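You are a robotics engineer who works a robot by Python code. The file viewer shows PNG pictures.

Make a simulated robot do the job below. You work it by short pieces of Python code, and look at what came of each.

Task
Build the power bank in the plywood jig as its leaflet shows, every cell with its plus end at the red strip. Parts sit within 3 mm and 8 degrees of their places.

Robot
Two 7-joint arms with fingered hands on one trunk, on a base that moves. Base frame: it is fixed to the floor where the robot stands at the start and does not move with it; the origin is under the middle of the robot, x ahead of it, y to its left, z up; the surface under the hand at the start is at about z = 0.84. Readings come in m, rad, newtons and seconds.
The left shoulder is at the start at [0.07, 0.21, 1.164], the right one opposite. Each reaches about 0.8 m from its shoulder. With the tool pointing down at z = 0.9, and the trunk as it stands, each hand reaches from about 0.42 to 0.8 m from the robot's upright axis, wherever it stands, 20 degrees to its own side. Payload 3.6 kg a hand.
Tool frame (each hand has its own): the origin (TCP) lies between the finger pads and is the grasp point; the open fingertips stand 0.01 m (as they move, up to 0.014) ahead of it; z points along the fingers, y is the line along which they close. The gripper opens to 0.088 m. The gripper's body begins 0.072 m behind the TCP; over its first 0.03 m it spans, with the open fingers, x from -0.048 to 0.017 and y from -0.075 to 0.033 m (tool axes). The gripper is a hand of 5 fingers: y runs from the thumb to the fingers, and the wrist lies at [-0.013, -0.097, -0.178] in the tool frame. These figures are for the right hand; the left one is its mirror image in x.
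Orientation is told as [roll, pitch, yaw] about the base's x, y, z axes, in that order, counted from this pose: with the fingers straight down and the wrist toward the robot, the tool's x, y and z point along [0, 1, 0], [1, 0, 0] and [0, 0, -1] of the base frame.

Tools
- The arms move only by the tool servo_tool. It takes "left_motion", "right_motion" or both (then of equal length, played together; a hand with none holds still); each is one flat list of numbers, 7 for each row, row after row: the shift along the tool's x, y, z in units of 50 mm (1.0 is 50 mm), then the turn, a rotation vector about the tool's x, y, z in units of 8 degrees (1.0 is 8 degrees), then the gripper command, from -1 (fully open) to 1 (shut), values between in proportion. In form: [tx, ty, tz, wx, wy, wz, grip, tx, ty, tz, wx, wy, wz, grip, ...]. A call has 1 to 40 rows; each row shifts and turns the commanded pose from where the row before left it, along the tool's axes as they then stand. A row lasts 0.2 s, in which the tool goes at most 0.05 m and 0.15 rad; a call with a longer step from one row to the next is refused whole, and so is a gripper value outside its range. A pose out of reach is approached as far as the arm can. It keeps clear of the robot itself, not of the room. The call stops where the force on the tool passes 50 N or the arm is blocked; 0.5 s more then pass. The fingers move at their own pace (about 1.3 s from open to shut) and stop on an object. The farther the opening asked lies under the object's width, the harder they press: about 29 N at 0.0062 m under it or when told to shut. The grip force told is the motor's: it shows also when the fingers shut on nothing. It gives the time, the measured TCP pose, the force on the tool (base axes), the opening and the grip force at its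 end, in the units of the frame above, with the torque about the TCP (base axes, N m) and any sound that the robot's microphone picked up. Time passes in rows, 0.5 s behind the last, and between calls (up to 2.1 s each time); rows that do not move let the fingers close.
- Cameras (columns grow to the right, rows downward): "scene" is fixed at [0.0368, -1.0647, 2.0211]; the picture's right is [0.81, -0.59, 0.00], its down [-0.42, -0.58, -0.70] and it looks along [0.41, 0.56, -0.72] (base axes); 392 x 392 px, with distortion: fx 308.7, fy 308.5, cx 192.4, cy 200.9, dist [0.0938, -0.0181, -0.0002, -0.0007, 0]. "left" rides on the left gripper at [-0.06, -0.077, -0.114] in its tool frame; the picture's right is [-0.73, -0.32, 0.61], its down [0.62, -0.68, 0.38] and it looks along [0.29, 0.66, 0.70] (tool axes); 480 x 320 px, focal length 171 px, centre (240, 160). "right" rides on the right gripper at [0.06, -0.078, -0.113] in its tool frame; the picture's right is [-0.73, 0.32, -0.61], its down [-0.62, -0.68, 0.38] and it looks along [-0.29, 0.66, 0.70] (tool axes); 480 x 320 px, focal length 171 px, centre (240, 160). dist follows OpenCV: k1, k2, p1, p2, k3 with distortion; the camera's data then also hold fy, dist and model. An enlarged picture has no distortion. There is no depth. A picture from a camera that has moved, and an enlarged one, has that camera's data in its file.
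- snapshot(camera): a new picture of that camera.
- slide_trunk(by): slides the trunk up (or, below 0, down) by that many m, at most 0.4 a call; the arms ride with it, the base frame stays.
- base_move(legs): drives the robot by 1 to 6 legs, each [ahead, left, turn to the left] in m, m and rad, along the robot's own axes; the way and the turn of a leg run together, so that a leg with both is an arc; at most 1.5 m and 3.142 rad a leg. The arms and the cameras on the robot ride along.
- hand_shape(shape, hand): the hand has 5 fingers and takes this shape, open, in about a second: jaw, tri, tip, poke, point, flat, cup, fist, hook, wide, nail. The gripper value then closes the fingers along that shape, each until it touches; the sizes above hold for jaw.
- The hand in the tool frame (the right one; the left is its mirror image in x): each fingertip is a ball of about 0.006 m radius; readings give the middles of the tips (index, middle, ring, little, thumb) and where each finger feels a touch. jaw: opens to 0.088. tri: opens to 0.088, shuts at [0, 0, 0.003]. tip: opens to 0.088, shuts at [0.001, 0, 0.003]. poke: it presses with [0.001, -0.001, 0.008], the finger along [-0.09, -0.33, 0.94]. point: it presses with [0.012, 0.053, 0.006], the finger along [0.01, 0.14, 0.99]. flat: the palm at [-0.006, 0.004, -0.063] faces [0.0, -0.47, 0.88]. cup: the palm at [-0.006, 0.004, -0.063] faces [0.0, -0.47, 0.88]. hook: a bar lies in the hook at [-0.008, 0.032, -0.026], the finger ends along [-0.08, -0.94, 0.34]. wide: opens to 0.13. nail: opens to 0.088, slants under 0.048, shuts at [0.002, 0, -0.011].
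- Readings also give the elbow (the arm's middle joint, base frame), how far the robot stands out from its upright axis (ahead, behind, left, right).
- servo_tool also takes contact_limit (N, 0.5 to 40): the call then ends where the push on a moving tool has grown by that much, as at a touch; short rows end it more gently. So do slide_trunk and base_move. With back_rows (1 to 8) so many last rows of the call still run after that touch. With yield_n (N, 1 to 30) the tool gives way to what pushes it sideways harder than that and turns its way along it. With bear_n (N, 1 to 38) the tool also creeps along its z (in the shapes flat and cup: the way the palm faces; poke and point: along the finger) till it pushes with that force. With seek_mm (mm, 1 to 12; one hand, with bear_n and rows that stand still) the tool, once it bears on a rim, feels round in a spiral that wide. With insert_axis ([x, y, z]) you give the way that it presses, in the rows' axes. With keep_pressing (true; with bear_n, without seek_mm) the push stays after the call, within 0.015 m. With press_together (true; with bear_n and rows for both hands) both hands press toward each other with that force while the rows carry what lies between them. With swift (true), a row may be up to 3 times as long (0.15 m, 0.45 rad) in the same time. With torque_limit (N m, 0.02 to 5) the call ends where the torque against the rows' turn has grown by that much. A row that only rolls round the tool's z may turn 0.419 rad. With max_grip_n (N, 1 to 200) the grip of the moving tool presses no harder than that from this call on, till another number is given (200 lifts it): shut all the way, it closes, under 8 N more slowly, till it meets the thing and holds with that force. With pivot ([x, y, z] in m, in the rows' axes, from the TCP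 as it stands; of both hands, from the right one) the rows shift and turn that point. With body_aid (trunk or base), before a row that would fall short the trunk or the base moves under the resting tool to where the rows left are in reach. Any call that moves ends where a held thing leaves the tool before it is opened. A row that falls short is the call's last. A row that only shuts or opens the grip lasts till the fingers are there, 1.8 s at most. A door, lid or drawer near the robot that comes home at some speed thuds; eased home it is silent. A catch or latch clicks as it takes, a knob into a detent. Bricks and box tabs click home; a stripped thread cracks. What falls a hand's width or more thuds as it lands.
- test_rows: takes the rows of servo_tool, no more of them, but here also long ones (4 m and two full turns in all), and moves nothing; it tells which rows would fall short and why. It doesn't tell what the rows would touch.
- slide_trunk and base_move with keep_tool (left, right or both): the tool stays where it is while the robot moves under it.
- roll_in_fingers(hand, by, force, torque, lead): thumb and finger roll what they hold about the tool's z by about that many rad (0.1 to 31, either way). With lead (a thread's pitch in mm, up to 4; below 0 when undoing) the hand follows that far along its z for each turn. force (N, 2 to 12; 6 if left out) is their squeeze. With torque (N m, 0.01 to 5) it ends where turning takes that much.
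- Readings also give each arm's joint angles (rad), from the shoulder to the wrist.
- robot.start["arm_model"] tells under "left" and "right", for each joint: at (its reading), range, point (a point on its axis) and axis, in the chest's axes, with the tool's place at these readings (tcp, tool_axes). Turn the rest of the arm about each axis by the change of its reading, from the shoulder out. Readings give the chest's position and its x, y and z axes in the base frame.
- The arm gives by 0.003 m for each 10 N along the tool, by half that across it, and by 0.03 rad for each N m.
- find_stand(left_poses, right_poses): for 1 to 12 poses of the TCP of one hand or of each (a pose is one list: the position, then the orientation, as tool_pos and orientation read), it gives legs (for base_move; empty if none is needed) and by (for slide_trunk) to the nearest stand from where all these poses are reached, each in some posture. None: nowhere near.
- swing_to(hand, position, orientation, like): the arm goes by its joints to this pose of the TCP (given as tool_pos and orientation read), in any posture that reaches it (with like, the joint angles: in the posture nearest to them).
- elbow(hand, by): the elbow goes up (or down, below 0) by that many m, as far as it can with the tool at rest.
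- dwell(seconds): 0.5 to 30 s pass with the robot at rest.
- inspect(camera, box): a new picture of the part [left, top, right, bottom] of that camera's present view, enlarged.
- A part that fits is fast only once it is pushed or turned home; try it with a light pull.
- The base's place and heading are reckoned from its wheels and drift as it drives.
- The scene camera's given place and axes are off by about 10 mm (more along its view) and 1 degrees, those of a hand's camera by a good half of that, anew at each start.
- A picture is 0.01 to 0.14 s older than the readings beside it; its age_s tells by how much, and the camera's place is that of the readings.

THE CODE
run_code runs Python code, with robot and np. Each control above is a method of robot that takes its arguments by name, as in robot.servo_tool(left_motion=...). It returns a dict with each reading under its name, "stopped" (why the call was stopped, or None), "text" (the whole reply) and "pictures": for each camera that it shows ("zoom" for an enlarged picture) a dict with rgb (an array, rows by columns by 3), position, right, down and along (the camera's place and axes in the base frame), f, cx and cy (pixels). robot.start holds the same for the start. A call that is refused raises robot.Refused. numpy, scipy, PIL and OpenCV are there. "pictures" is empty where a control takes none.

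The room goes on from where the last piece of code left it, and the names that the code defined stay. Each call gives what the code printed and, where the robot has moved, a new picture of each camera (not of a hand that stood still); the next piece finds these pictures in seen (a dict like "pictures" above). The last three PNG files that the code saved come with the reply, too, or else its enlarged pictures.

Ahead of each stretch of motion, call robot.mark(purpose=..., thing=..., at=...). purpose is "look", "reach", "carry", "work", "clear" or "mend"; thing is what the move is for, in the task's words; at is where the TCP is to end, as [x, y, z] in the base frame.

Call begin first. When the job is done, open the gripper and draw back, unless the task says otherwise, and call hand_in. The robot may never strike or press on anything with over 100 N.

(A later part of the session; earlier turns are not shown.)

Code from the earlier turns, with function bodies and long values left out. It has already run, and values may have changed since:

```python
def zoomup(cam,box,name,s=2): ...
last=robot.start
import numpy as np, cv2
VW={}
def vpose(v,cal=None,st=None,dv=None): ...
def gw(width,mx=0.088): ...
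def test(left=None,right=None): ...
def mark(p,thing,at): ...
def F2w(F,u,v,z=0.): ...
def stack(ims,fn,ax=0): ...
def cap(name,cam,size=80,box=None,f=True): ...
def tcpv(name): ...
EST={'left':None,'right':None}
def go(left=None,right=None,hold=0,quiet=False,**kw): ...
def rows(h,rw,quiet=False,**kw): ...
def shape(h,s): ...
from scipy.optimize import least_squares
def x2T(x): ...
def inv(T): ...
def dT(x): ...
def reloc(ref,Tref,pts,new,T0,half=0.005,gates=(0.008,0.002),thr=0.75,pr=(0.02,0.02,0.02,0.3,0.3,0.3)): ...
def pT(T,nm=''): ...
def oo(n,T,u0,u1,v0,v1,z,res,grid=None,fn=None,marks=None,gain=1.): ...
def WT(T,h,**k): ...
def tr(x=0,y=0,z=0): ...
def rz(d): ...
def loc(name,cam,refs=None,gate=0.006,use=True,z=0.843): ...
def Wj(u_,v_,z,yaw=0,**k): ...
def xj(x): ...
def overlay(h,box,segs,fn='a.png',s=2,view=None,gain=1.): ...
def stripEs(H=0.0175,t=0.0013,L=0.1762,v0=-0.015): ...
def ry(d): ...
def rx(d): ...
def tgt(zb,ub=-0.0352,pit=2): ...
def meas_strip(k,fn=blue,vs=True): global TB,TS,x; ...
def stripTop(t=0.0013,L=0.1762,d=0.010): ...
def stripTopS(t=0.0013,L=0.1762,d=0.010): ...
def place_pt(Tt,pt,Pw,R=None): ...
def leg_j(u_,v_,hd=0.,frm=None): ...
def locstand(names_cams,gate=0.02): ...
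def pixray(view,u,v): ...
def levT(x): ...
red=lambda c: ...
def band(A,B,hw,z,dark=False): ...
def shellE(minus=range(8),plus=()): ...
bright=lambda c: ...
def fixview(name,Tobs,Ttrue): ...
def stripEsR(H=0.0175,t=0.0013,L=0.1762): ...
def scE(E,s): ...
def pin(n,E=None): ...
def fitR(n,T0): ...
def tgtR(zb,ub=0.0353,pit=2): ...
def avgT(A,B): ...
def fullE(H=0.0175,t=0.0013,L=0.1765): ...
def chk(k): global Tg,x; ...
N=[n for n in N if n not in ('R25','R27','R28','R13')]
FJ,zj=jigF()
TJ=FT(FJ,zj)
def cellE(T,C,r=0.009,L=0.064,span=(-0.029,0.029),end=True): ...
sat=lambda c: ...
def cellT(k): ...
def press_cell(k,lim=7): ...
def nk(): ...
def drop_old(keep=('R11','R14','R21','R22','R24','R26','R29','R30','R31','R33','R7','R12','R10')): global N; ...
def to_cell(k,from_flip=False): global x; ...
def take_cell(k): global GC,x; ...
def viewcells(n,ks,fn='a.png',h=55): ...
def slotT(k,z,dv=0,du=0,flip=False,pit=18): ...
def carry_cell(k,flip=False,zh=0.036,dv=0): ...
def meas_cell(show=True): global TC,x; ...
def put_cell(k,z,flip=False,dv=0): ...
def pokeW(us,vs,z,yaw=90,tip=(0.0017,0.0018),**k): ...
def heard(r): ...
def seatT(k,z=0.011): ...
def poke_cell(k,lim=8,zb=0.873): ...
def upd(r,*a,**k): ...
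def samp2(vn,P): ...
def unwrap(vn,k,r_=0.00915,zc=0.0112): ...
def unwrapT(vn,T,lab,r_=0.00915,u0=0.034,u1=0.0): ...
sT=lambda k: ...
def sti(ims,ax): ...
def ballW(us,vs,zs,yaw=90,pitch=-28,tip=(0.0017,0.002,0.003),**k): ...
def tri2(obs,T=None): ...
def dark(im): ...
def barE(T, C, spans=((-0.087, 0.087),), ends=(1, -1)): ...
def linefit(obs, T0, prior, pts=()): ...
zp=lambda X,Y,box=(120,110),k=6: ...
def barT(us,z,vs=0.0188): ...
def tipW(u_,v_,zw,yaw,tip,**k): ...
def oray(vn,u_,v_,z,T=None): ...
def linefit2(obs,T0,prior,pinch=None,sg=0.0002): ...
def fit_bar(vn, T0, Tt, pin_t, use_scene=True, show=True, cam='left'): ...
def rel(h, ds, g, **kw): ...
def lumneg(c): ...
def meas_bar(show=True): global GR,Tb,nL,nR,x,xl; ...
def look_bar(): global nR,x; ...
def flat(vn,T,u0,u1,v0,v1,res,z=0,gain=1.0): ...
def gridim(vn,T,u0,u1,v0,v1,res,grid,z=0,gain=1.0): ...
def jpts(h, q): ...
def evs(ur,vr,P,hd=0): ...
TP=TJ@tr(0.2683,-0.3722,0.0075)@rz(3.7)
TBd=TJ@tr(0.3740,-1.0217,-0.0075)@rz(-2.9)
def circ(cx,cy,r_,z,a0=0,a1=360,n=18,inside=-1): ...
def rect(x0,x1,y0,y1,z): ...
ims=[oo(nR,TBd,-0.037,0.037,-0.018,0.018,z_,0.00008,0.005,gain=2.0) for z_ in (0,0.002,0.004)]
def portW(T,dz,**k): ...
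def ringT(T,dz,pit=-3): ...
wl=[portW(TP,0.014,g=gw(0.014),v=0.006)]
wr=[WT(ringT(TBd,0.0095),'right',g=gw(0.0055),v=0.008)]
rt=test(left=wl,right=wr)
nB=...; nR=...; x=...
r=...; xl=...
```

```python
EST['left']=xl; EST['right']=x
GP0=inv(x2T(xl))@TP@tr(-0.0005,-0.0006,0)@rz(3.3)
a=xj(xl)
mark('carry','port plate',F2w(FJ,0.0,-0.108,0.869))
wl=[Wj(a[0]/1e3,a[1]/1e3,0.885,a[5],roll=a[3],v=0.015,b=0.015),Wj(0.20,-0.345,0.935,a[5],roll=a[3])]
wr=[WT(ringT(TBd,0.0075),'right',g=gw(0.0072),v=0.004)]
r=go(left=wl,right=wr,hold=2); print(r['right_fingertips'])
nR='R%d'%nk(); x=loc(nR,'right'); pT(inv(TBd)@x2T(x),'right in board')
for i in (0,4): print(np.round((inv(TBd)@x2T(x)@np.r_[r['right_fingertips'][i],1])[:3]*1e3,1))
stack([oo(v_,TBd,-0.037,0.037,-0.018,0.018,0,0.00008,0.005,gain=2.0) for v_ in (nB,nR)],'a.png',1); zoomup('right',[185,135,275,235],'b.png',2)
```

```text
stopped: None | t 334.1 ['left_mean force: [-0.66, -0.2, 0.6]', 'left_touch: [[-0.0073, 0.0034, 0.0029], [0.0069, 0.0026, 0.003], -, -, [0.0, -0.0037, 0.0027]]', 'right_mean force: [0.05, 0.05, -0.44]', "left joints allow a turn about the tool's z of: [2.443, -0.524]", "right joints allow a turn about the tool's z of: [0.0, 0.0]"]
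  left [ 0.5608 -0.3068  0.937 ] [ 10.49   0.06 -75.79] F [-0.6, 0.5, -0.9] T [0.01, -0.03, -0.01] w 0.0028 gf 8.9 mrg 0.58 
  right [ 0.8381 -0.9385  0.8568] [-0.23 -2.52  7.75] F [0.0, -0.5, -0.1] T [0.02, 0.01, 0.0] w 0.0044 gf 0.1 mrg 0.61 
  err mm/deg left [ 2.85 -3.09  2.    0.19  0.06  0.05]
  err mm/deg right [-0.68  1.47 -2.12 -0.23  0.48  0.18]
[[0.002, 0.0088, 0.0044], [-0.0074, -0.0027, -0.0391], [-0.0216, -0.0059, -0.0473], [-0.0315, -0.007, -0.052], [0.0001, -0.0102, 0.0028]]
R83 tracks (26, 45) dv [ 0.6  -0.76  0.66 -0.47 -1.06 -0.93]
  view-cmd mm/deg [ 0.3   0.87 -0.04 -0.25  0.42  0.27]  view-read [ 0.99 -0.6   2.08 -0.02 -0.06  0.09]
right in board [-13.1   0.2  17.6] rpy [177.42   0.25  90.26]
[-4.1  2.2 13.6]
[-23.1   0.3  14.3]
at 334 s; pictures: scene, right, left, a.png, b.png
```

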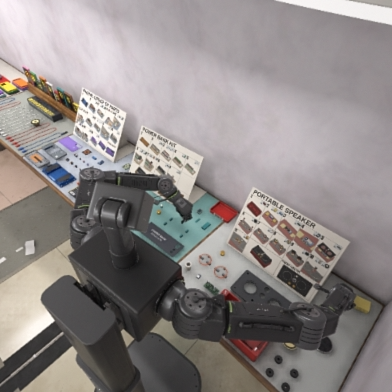

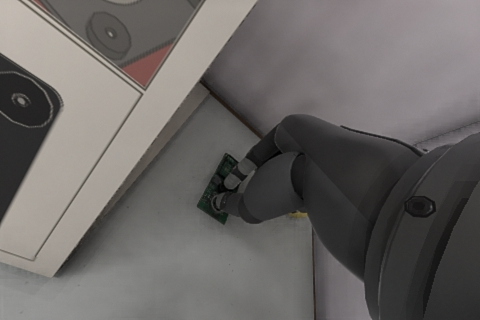

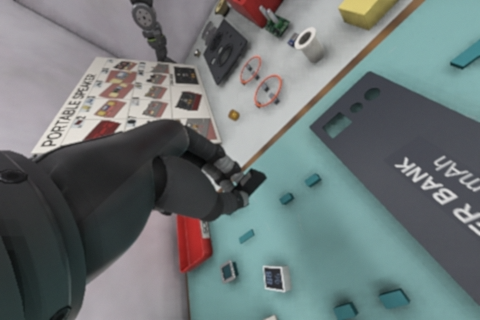

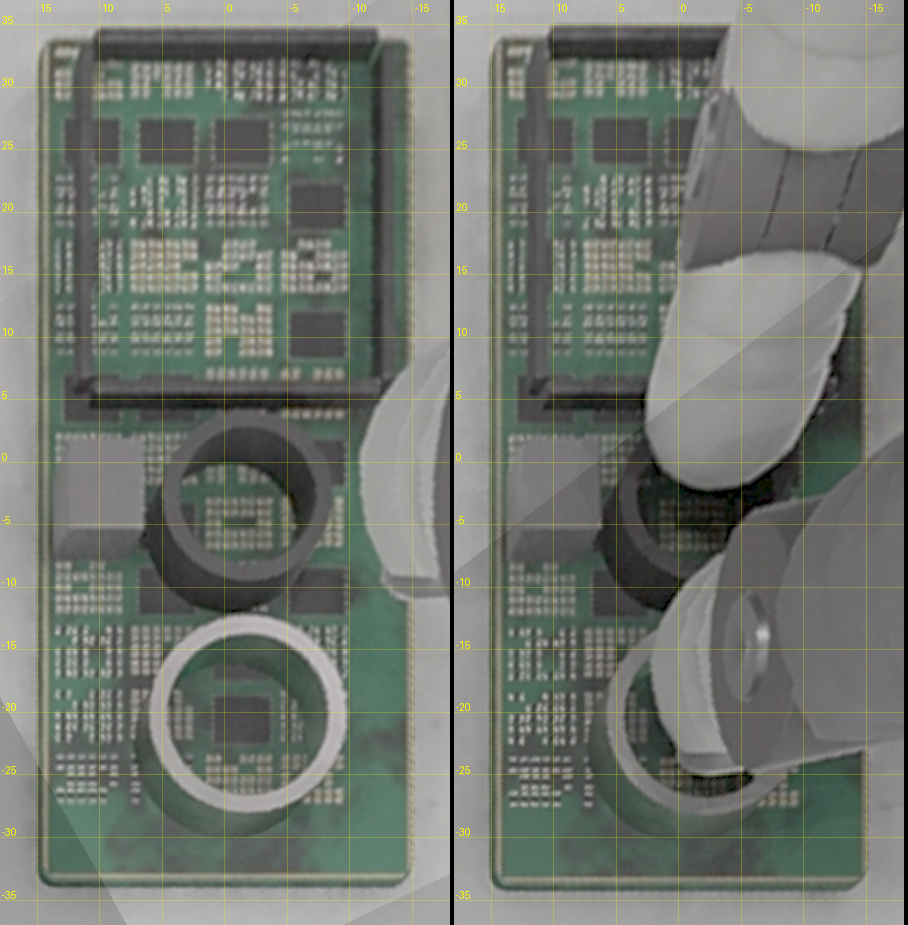

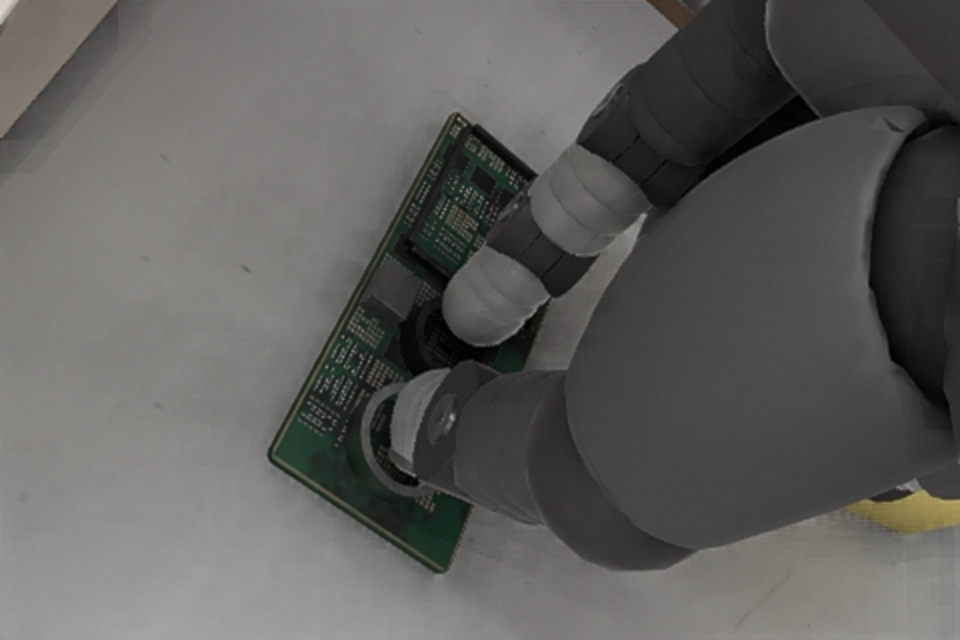

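```python
EST['right']=x
Tt=x2T(x); mid_=(inv(TBd)@Tt@np.r_[0.001,-0.0007,0.0036,1])[:3]
D_=tr(-0.0138,-0.0003,0.0108)@rz(-4.5)@ry(-2)@tr(*(-mid_))
Tn=TBd@D_@inv(TBd)@Tt
mark('reach','board',Tn[:3,3]-[0,0,0.004])
r=go(right=[WT(Tn,'right',v=0.002)],quiet=True)
g_=gw(0.0072)
r=rows('right',[[0,0,0,0,0,0,g_]]*4,bear_n=4); print(r['right_fingertips'])
nR='R%d'%nk(); x=loc(nR,'right'); pT(inv(TBd)@x2T(x),'right in board')
for i in (0,4): print(np.round((inv(TBd)@x2T(x)@np.r_[r['right_fingertips'][i],1])[:3]*1e3,1))
stack([oo(v_,TBd,-0.037,0.037,-0.018,0.018,0,0.00008,0.005,gain=2.0) for v_ in (nB,nR)],'a.png',1); zoomup('right',[185,135,275,235],'b.png',2)
```

```text
stopped: None | t 336.4 ['right_mean force: [-0.76, 0.62, 2.85]', 'right_touch: [[-0.0027, 0.01, 0.0092], -, -, -, -]', "right joints allow a turn about the tool's z of: [0.0, 0.0]"]
  right [ 0.8394 -0.9403  0.8546] [-0.17 -4.87  3.34] F [-1.3, 0.9, 3.3] T [0.0, -0.02, 0.04] w 0.0069 gf 0.1 mrg 0.51 
[[0.0007, 0.009, 0.0031], [-0.0074, -0.0027, -0.0391], [-0.0216, -0.0059, -0.0473], [-0.0315, -0.007, -0.052], [0.0001, -0.0102, 0.0028]]
R84 tracks (13, 41) dv [ 1.04 -0.93  0.79  0.35 -0.7  -0.18]
  view-cmd mm/deg [ 0.16 -0.11  0.18  0.05  0.05 -0.05]  view-read [ 0.16 -0.11  0.18  0.05  0.05 -0.05]
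right in board [-12.8  -1.2  13.5] rpy [175.18   0.13  85.71]
[-3.5 -1.2 11.1]
[-22.6  -0.4   9.8]
at 336 s; pictures: scene, right, a.png, b.png
```

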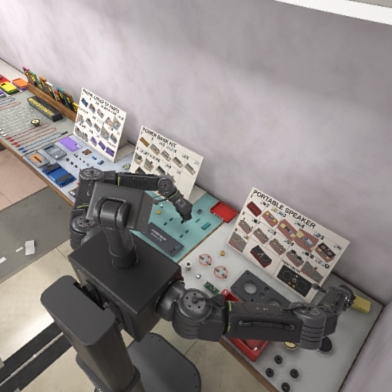

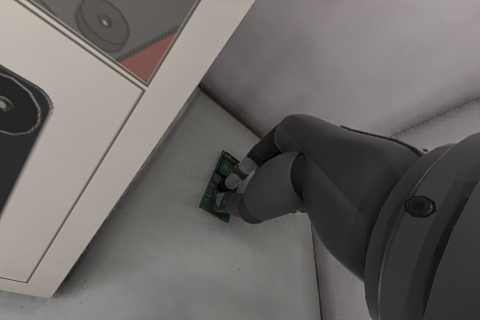

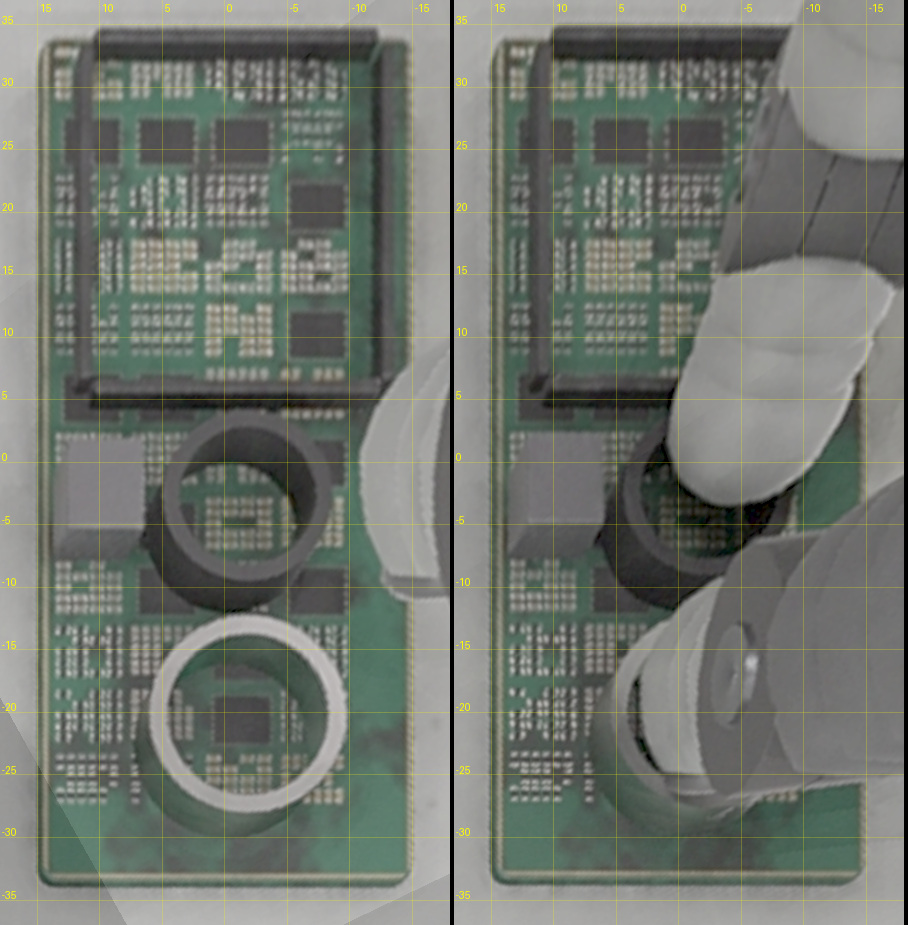

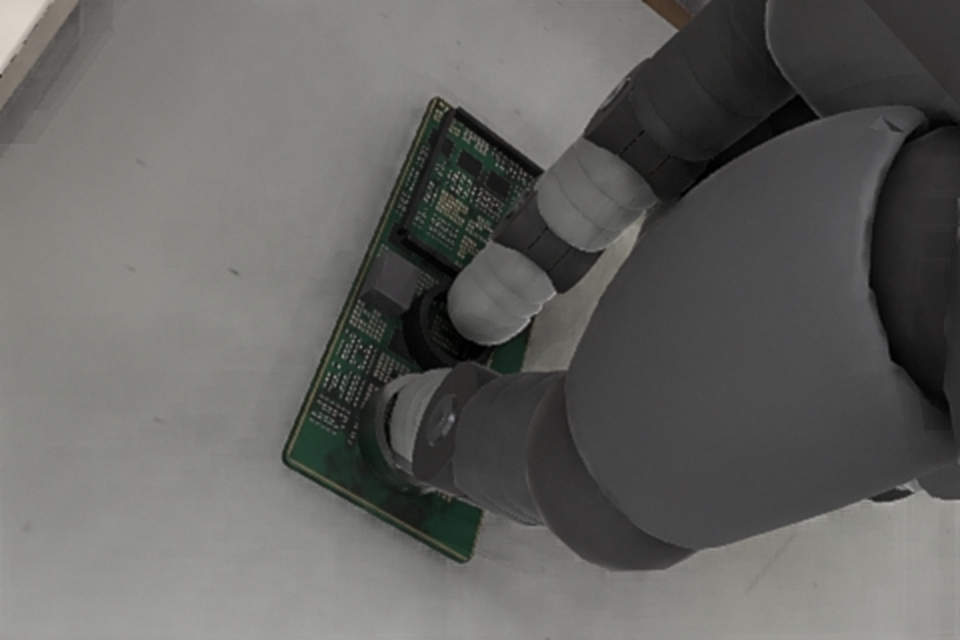

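```python
r=rows('right',[[0.0006/0.05,0,0,0,0,0,g_],[0,0,0,0,0,0,g_]],bear_n=5.5,quiet=True); print(r['right_ft_force'],r.get('right_touch'))
r=rows('right',[[0,0,0,0,0,0,1]],bear_n=5.5,max_grip_n=6); print(r['right_fingertips'])
nR='R%d'%nk(); x=loc(nR,'right'); pT(inv(TBd)@x2T(x),'right in board')
for i in (0,4): print(np.round((inv(TBd)@x2T(x)@np.r_[r['right_fingertips'][i],1])[:3]*1e3,1))
stack([oo(v_,TBd,-0.037,0.037,-0.018,0.018,0,0.00008,0.005,gain=2.0) for v_ in (nB,nR)],'a.png',1); zoomup('right',[185,135,275,235],'b.png',2)
```

```text
[-0.6, -0.5, 5.2] [[-0.003, 0.0098, 0.008], None, None, None, None]
stopped: None | t 339.0 ['right_touch: [[0.0017, 0.0045, 0.0054], -, -, -, -]', "right joints allow a turn about the tool's z of: [0.0, 0.0]"]
  right [ 0.8395 -0.9384  0.8517] [-0.06 -4.93  3.34] F [0.9, -0.5, 6.7] T [-0.02, -0.05, -0.03] w 0.0014 gf 6.1 mrg 0.51 
[[0.0008, 0.0056, 0.0034], [-0.0064, -0.0019, -0.0486], [-0.0215, -0.0048, -0.0538], [-0.0308, -0.0062, -0.057], [0.0007, -0.0036, 0.0021]]
R85 tracks (16, 43) dv [-0.08 -0.54 -0.18 -0.04  0.06  0.07]
  view-cmd mm/deg [ 0.24 -0.98  0.74 -0.02  0.   -0.04]  view-read [ 0.24 -0.98  0.74 -0.02  0.   -0.04]
right in board [-12.4  -0.2  11.1] rpy [175.08   0.08  85.72]
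[-6.5  0.2  8.2]
[-15.8   0.8   8.7]
at 339 s; pictures: scene, right, a.png, b.png
```

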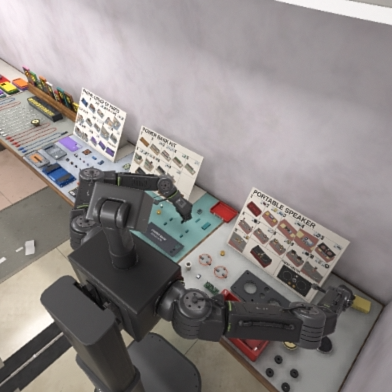

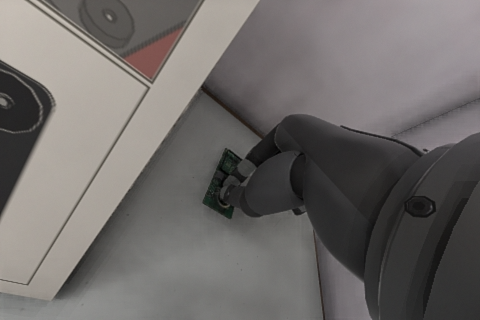

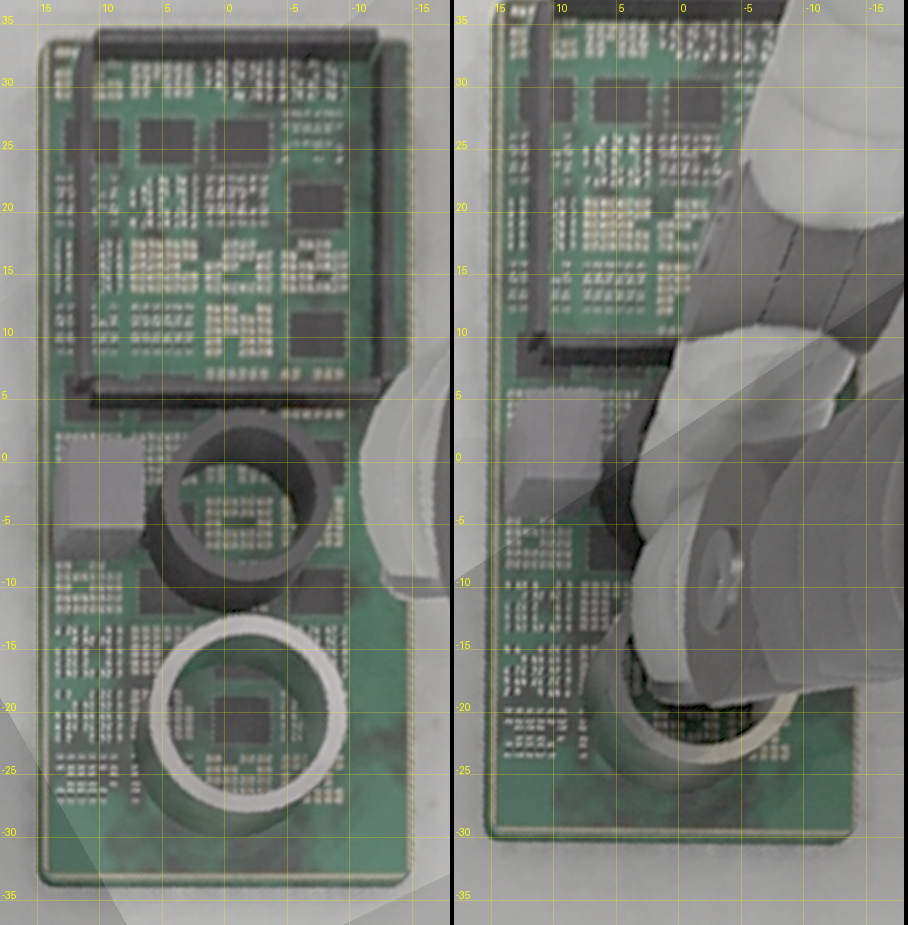

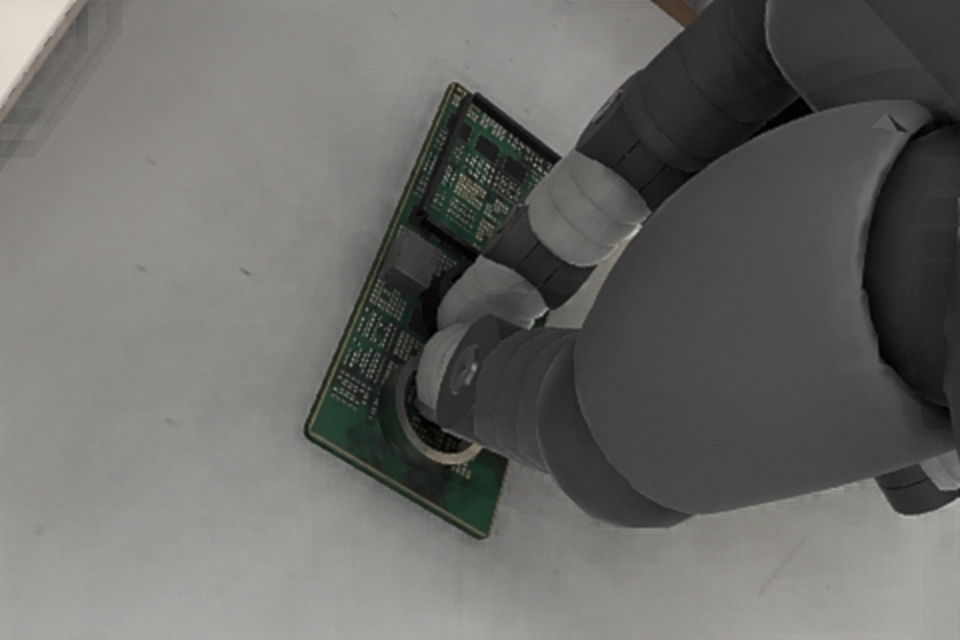

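```python
mark('mend','board',(TBd@np.r_[-0.010,0,0.008,1])[:3])
r=rows('right',[[0,0,-0.008/0.05,0,0,0,1],[0,0,-0.008/0.05,0,0,0,1]],quiet=True)
r=shape('right','nail')
EST['right']=None if False else EST['right']
nR='R%d'%nk(); x=loc(nR,'right'); pT(inv(TBd)@x2T(x),'right in board'); EST['right']=x
stack([oo(v_,TBd,-0.037,0.042,-0.018,0.018,0,0.00008,0.005,gain=2.0) for v_ in (nB,nR)],'a.png',1)
```

```text
R86 tracks (19, 68) dv [-2.11 -0.7  -1.59 -0.15  0.52  0.11]
  view-cmd mm/deg [-1.17 -1.29 -1.21 -0.01 -0.02  0.06]  view-read [-1.17 -1.29 -1.21 -0.01 -0.02  0.06]
right in board [-14.4  -0.8  17.2] rpy [175.16   0.13  85.77]
at 341 s; pictures: scene, right, a.png
```

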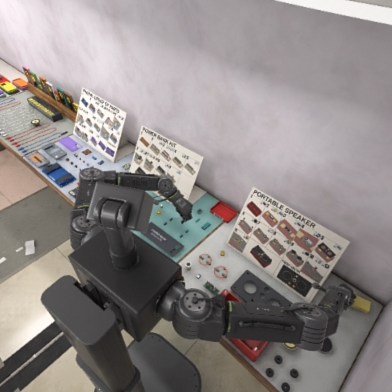

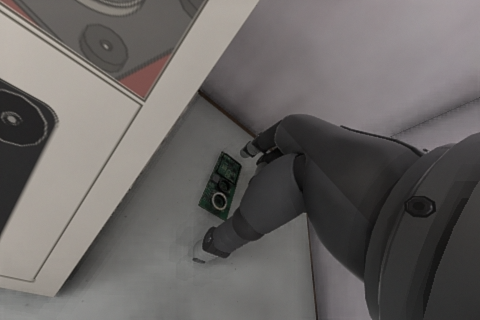

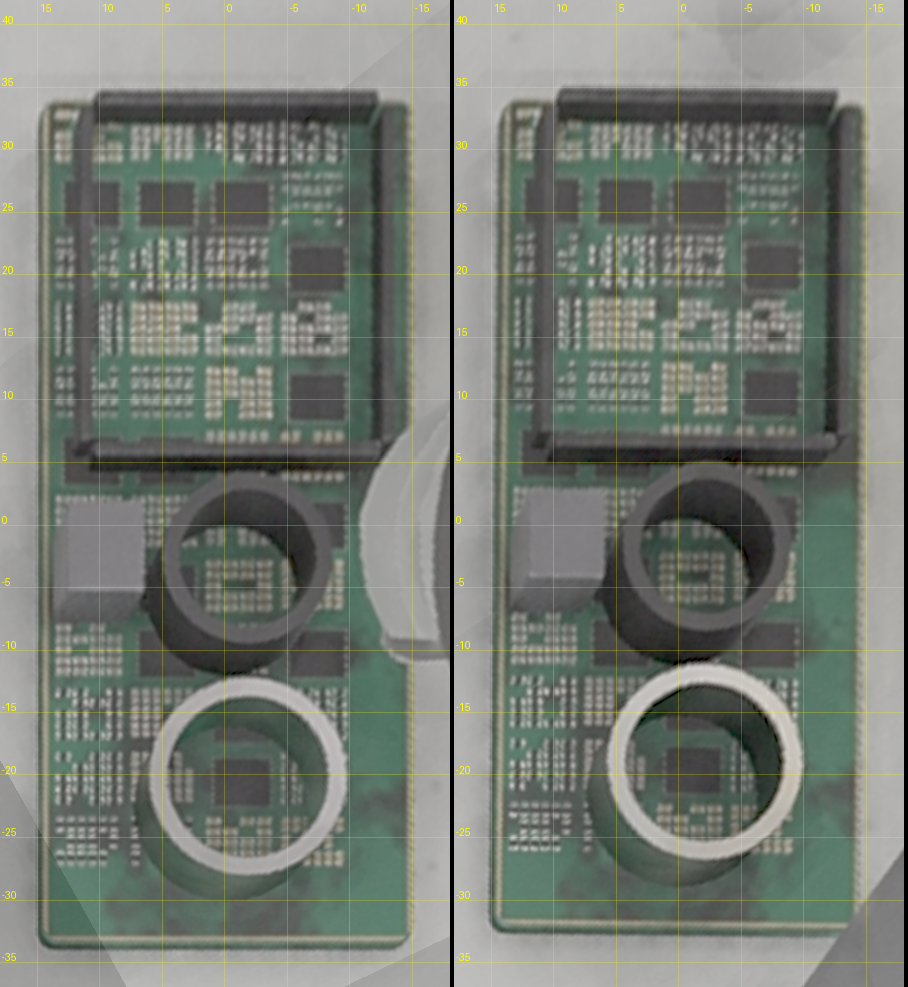

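```python
for k_ in ['R85','R86']:
    if k_ in N: N.remove(k_)
VW[nR]['dv']=VW['R84']['dv'].copy(); x=tcpv(nR)
BP=np.array([(u_,v_,0) for u_,v_ in [(0.029,0.006),(0.029,-0.002),(0.024,0.003),(0.024,-0.006),(0.017,0.004),(0.017,-0.004),(0.011,0.003),(0.011,-0.005),(0.014,-0.001),(-0.015,0.011),(-0.022,0.011),(-0.026,0.011),(-0.022,-0.001),(-0.031,0.012),(-0.031,-0.012),(-0.010,0.011)]])
TBd0=TBd.copy()
out=reloc(nB,TBd0,BP,[nR],TBd0@tr(0.0035,0,0),half=0.003,pr=(0.01,0.01,0.002,0.01,0.01,0.2))
print(type(out)); TBd=out[0] if isinstance(out,tuple) else out
pT(inv(TBd0)@TBd,'board moved'); pT(inv(TBd)@x2T(x),'right in board'); print(last['right_fingertips'])
stack([oo(nB,TBd0,-0.037,0.042,-0.018,0.018,0,0.00008,0.005,gain=2.0),oo(nR,TBd,-0.037,0.042,-0.018,0.018,0,0.00008,0.005,gain=2.0)],'a.png',1)
```

```text
scores [0.98, 0.89, 0.94, 0.96, 0.96, 0.97, 0.95, 0.99, 0.94, 0.9, 0.92, 0.84, 0.96, 0.39, 0.78, 0.97] res [0.06 0.09 0.09 0.03 0.02 0.01 0.07 0.06 0.04 0.06 0.   0.08 0.07 0.04 0.05]
<class 'numpy.ndarray'>
board moved [ 5.7 -2.1 -0.3] rpy [-0.17 -0.18 -0.67]
right in board [-17.    0.2  19.9] rpy [175.28  -0.05  86.42]
[[0.0007, 0.0459, 0.003], [-0.0067, -0.0027, -0.0421], [-0.0218, -0.0066, -0.047], [-0.0294, -0.0071, -0.0547], [0.0005, -0.0461, 0.0021]]
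at 341 s; pictures: a.png
```

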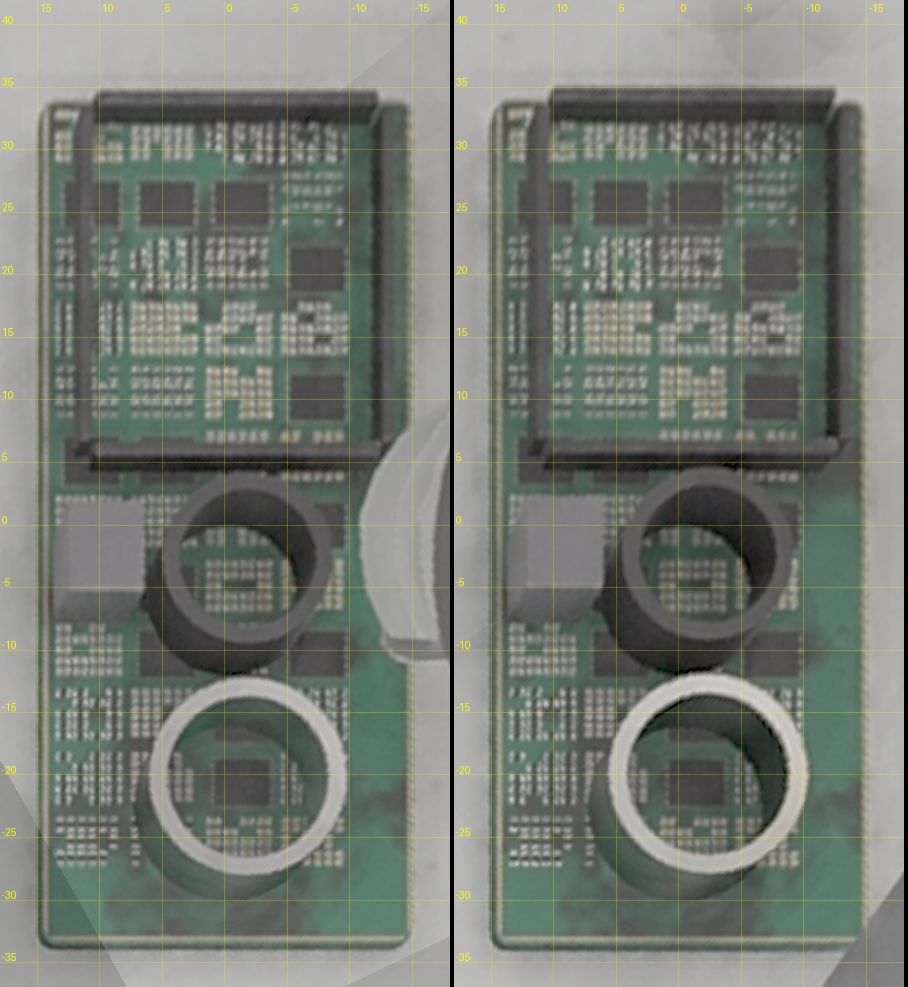

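```python
EST['right']=x
def nailT(T,u_,z,pit=-2.4,v_=0.0):
    w=Wj(0,0,0.9,0,pitch=pit); R=T[:3,:3]@TJ[:3,:3].T@x2T(w['x'])[:3,:3]
    M_=np.eye(4); M_[:3,:3]=R; M_[:3,3]=(T@np.r_[u_,v_,z,1])[:3]; return M_
g_=gw(0.042)
r=go(right=[WT(nailT(TBd,-0.0128,0.016),'right',g=g_,v=0.002)],hold=3); print(r['right_fingertips'])
def locB(T0):
    global nR
    nR='R%d'%nk(); cap(nR,'right',f=False); VW[nR]['dv']=VW['R84']['dv'].copy()
    T_=reloc(nB,TBd0,BP,[nR],T0,half=0.003,pr=(0.01,0.01,0.002,0.01,0.01,0.2)); return T_
T_=locB(TBd); pT(inv(TBd)@T_,'shift'); fixview(nR,T_,TBd); x=tcpv(nR); pT(inv(TBd)@x2T(x),'right in board')
for i in (0,4): print(np.round((inv(TBd)@x2T(x)@np.r_[r['right_fingertips'][i],1])[:3]*1e3,1))
zoomup('right',[175,125,295,265],'b.png',2)
```

```text
stopped: None | t 343.4 ['right_mean force: [-0.07, 0.1, 0.18]', "right joints allow a turn about the tool's z of: [0.0, 0.0]"]
  right [ 0.8434 -0.9382  0.8572] [-0.23 -2.75  6.66] F [-0.5, 0.2, 0.3] T [0.03, 0.01, 0.01] w 0.0421 gf 0.0 mrg 0.65 
  err mm/deg right [-1.78  2.15  0.22 -0.06 -0.17 -0.24]
[[0.0008, 0.0269, -0.0109], [-0.0072, -0.0032, -0.0394], [-0.021, -0.0064, -0.0456], [-0.0305, -0.0072, -0.0515], [0.0009, -0.0265, -0.0116]]
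  scores [0.98, 0.8, 0.94, 0.95, 0.95, 0.95, 0.96, 0.99, 0.94, 0.91, 0.93, 0.89, 0.98, 0.36, 0.0, 0.97] res [0.05 0.08 0.08 0.01 0.06 0.04 0.05 0.03 0.04 0.06 0.02 0.06 0.01 0.06]
shift [-1.2  0.4 -0.2] rpy [-0.02  0.15  0.  ]
right in board [-12.9  -0.3  16.9] rpy [177.26  -0.05  89.72]
[13.4  0.4 29. ]
[-39.9   0.7  27.2]
at 343 s; pictures: scene, right, b.png
```

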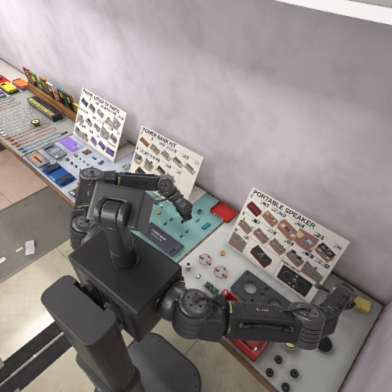

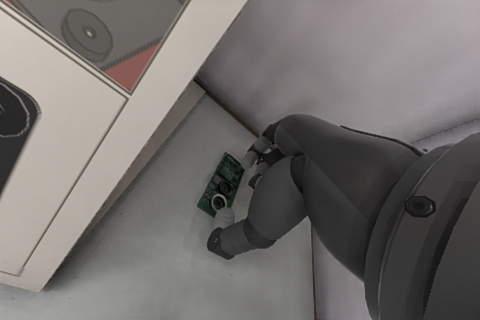

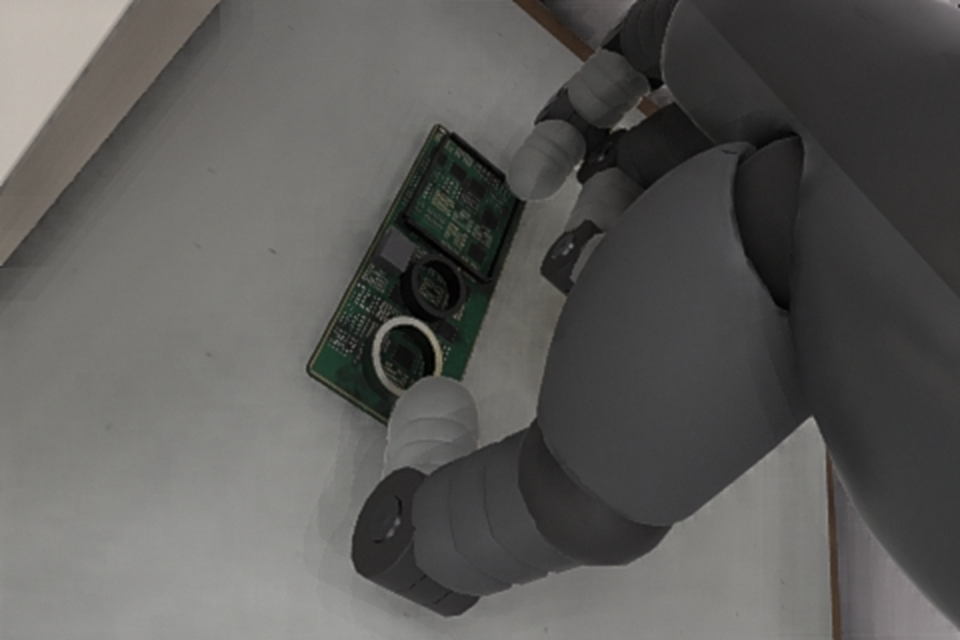

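```python
EST['right']=x
r=go(right=[WT(nailT(TBd,-0.0137,-0.002,v_=-0.0005),'right',v=0.005)],quiet=True,contact_limit=3); print(r['stopped'])
r=rows('right',[[0,0,0,0,0,0,g_]]*4,bear_n=3.5); print(r['right_fingertips'])
T_=locB(TBd); pT(inv(TBd)@T_,'shift'); fixview(nR,T_,TBd); x=tcpv(nR); pT(inv(TBd)@x2T(x),'right in board')
for i in (0,4): print(np.round((inv(TBd)@x2T(x)@np.r_[r['right_fingertips'][i],1])[:3]*1e3,1))
zoomup('right',[185,125,295,255],'b.png',3)
```

```text
None
stopped: None | t 346.0 ['right_mean force: [-0.2, -0.33, 2.52]', 'right_touch: [[0.0035, 0.0248, -0.0045], -, -, -, [-0.0031, -0.0231, -0.0052]]', "right joints allow a turn about the tool's z of: [0.0, 0.0]"]
  right [ 0.8426 -0.94    0.8364] [-0.4  -2.29  7.18] F [-0.4, -1.3, 5.4] T [0.01, 0.01, -0.04] w 0.0421 gf 0.1 mrg 0.73 
[[0.0008, 0.0269, -0.0109], [-0.0072, -0.0032, -0.0394], [-0.021, -0.0064, -0.0456], [-0.0305, -0.0072, -0.0515], [0.0004, -0.0269, -0.0116]]
  scores [0.0, 0.0, 0.0, 0.27, 0.0, 0.58, 0.0, 0.0, 0.0, 0.67, 0.86, 0.83, 0.0, 0.38, 0.63, 0.93] res [0.09 0.09 0.18]
shift [-3.3  2.   4.6] rpy [-1.44 -0.31  0.45]
right in board [-12.6  -1.5  -6.8] rpy [178.12  -1.18  89.83]
[13.9 -1.1  5. ]
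[-39.9  -1.3   3.9]
at 346 s; pictures: scene, right, b.png
```

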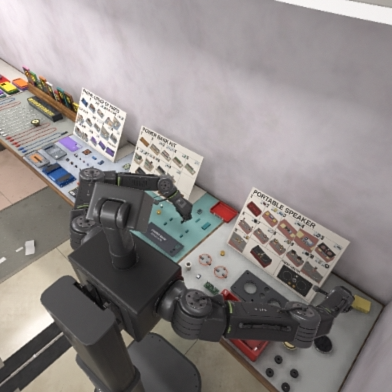

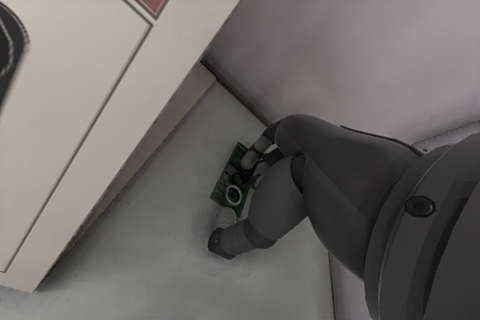

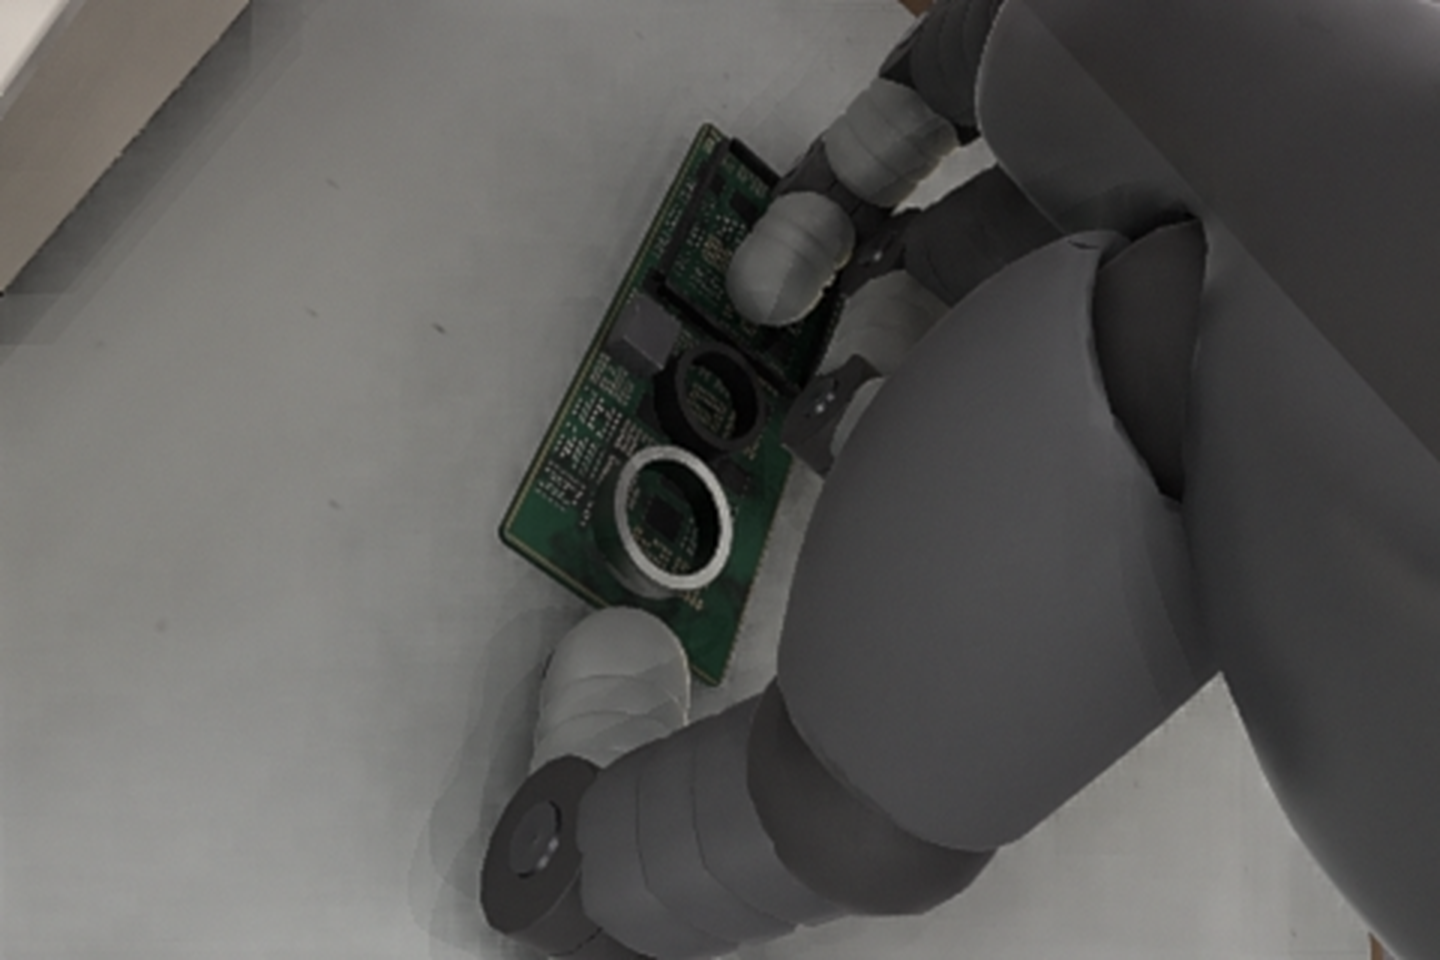

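```python
r=rows('right',[[0,0,0,0,0,0,1]],bear_n=3,max_grip_n=5); print(r['right_fingertips'])
if r['right_width']>0.025:
    mark('carry','board',F2w(FJ,-0.013,-0.088,0.87))
    r=rows('right',[[0,0,-0.004/0.05,0,0,0,1]]+[[0,0,-0.008/0.05,0,0,0,1]]*2); print(r['right_fingertips'])
zoomup('right',[185,125,295,255],'b.png',3)
```

```text
stopped: None | t 347.1 ['right_touch: [[0.0002, 0.0182, -0.005], -, -, -, [-0.0031, -0.0204, -0.0057]]', "right joints allow a turn about the tool's z of: [0.0, 0.0]"]
  right [ 0.8426 -0.9401  0.8365] [-0.52 -2.35  7.12] F [0.2, -0.7, 2.1] T [-0.03, -0.01, -0.01] w 0.034 gf 4.8 mrg 0.73 
[[0.0014, 0.0211, -0.0114], [-0.007, -0.0029, -0.0412], [-0.0204, -0.0066, -0.0473], [-0.0298, -0.0068, -0.0527], [0.0017, -0.0254, -0.0113]]
stopped: None | t 348.4 ['right_touch: [[-0.0034, 0.0193, -0.0045], -, -, -, [-0.0017, -0.0205, -0.0048]]', "right joints allow a turn about the tool's z of: [0.0, 0.0]"]
  right [ 0.8412 -0.9406  0.8557] [-0.63 -2.29  7.12] F [-0.6, -0.2, 0.2] T [0.03, -0.01, -0.02] w 0.032 gf 5.4 mrg 0.69 
[[0.0002, 0.0214, -0.0103], [-0.0072, -0.0031, -0.0469], [-0.0205, -0.0047, -0.0528], [-0.0317, -0.0047, -0.0586], [0.001, -0.0246, -0.0107]]
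at 348 s; pictures: scene, right, b.png
```

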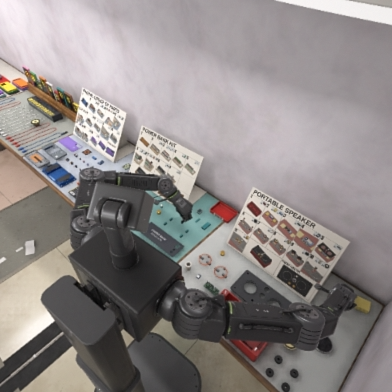

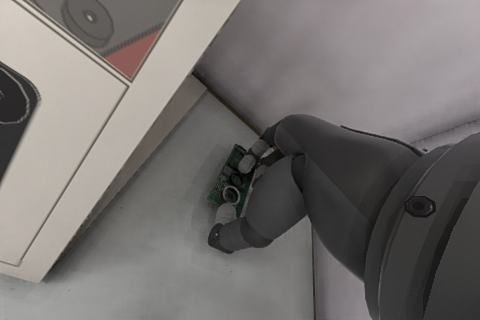

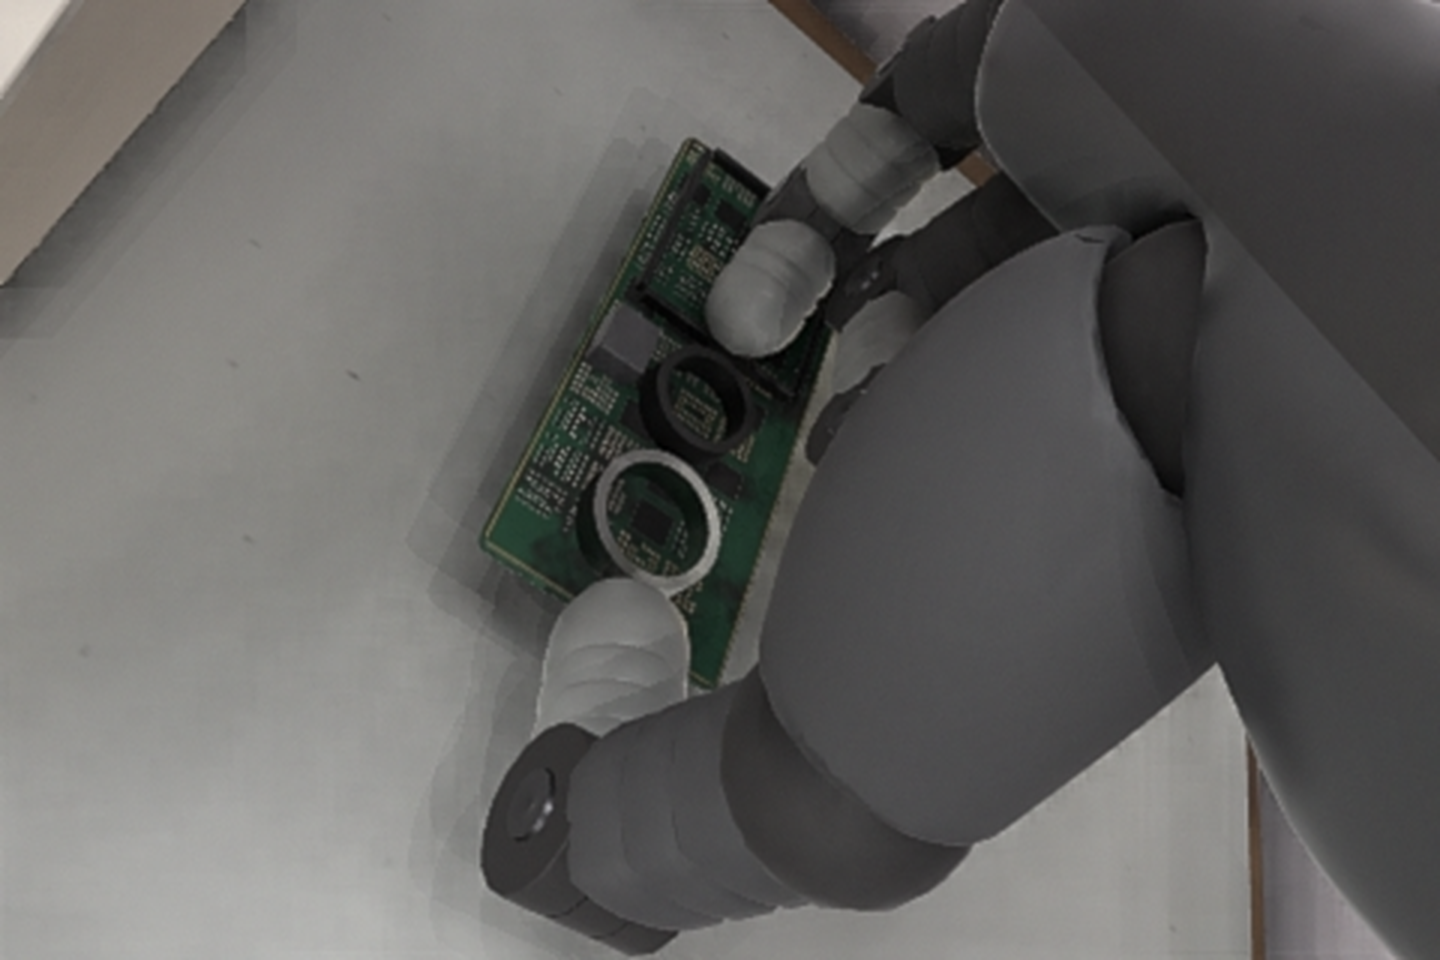

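```python
nR='R%d'%nk(); cap(nR,'right',f=False); VW[nR]['dv']=VW['R84']['dv'].copy(); x=tcpv(nR)
def zray(vn,X,Y,box,size=(1440,960)):
    # ray through a pixel of a zoomup picture (box is widened to 3:2 about its middle)
    cx,cy=(box[0]+box[2])/2,(box[1]+box[3])/2; k=max((box[2]-box[0])/size[0],(box[3]-box[1])/size[1])
    return pixray(vn,cx+(X-size[0]/2)*k,cy+(Y-size[1]/2)*k)
def pnpr(T0,obs,prior):
    def f(p):
        T=T0@dT(p); res=[]
        for (C,d),pt in obs:
            q=(T@np.r_[pt,1])[:3]-C; res+=list(np.cross(q,d)/0.0002)
        return np.r_[res,p/np.array(prior)]
    s=least_squares(f,np.zeros(6)); print('res mm',np.round(np.linalg.norm(s.fun[:-6].reshape(-1,3),axis=1)*0.2,2)); return T0@dT(s.x)
bx=[185,125,295,255]
o=[(zray(nR,483,541,bx),(-0.0335,0.0146,0)),(zray(nR,692,139,bx),(0.0335,0.0146,0)),(zray(nR,717,686,bx),(-0.0335,-0.0146,0)),(zray(nR,656,520,bx),(-0.0223,-0.0003,0.004)),(zray(nR,704,398,bx),(-0.0053,-0.0003,0.004))]
GB0=inv(nailT(TBd,-0.0128,-0.0055))@TBd
Tb=pnpr(x2T(x)@GB0,o,(0.003,0.003,0.002,0.5,0.2,0.2)); GBd=inv(x2T(x))@Tb; pT(GBd,'board in hand'); pT(inv(TJ)@Tb,'in jig')
BE=rect(-0.03365,0.03365,-0.01485,0.01485,0)+circ(-0.0223,-0.0003,0.0077,0.004)+circ(-0.0053,-0.0003,0.0065,0.004)+rect(0.0054,0.032,-0.011,0.011,0.002)
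overlay('right',bx,[(Tb,BE)],'a.png',view=nR,s=3,gain=1.6)
```

```text
res mm [0.29 0.1  0.25 0.39 0.33]
board in hand [ 0.5 14.4 -1.1] rpy [172.26  -2.23  90.63]
in jig [  378.5 -1025.5     9.2] rpy [-8.18 -0.05 -3.94]
at 348 s; pictures: a.png
```

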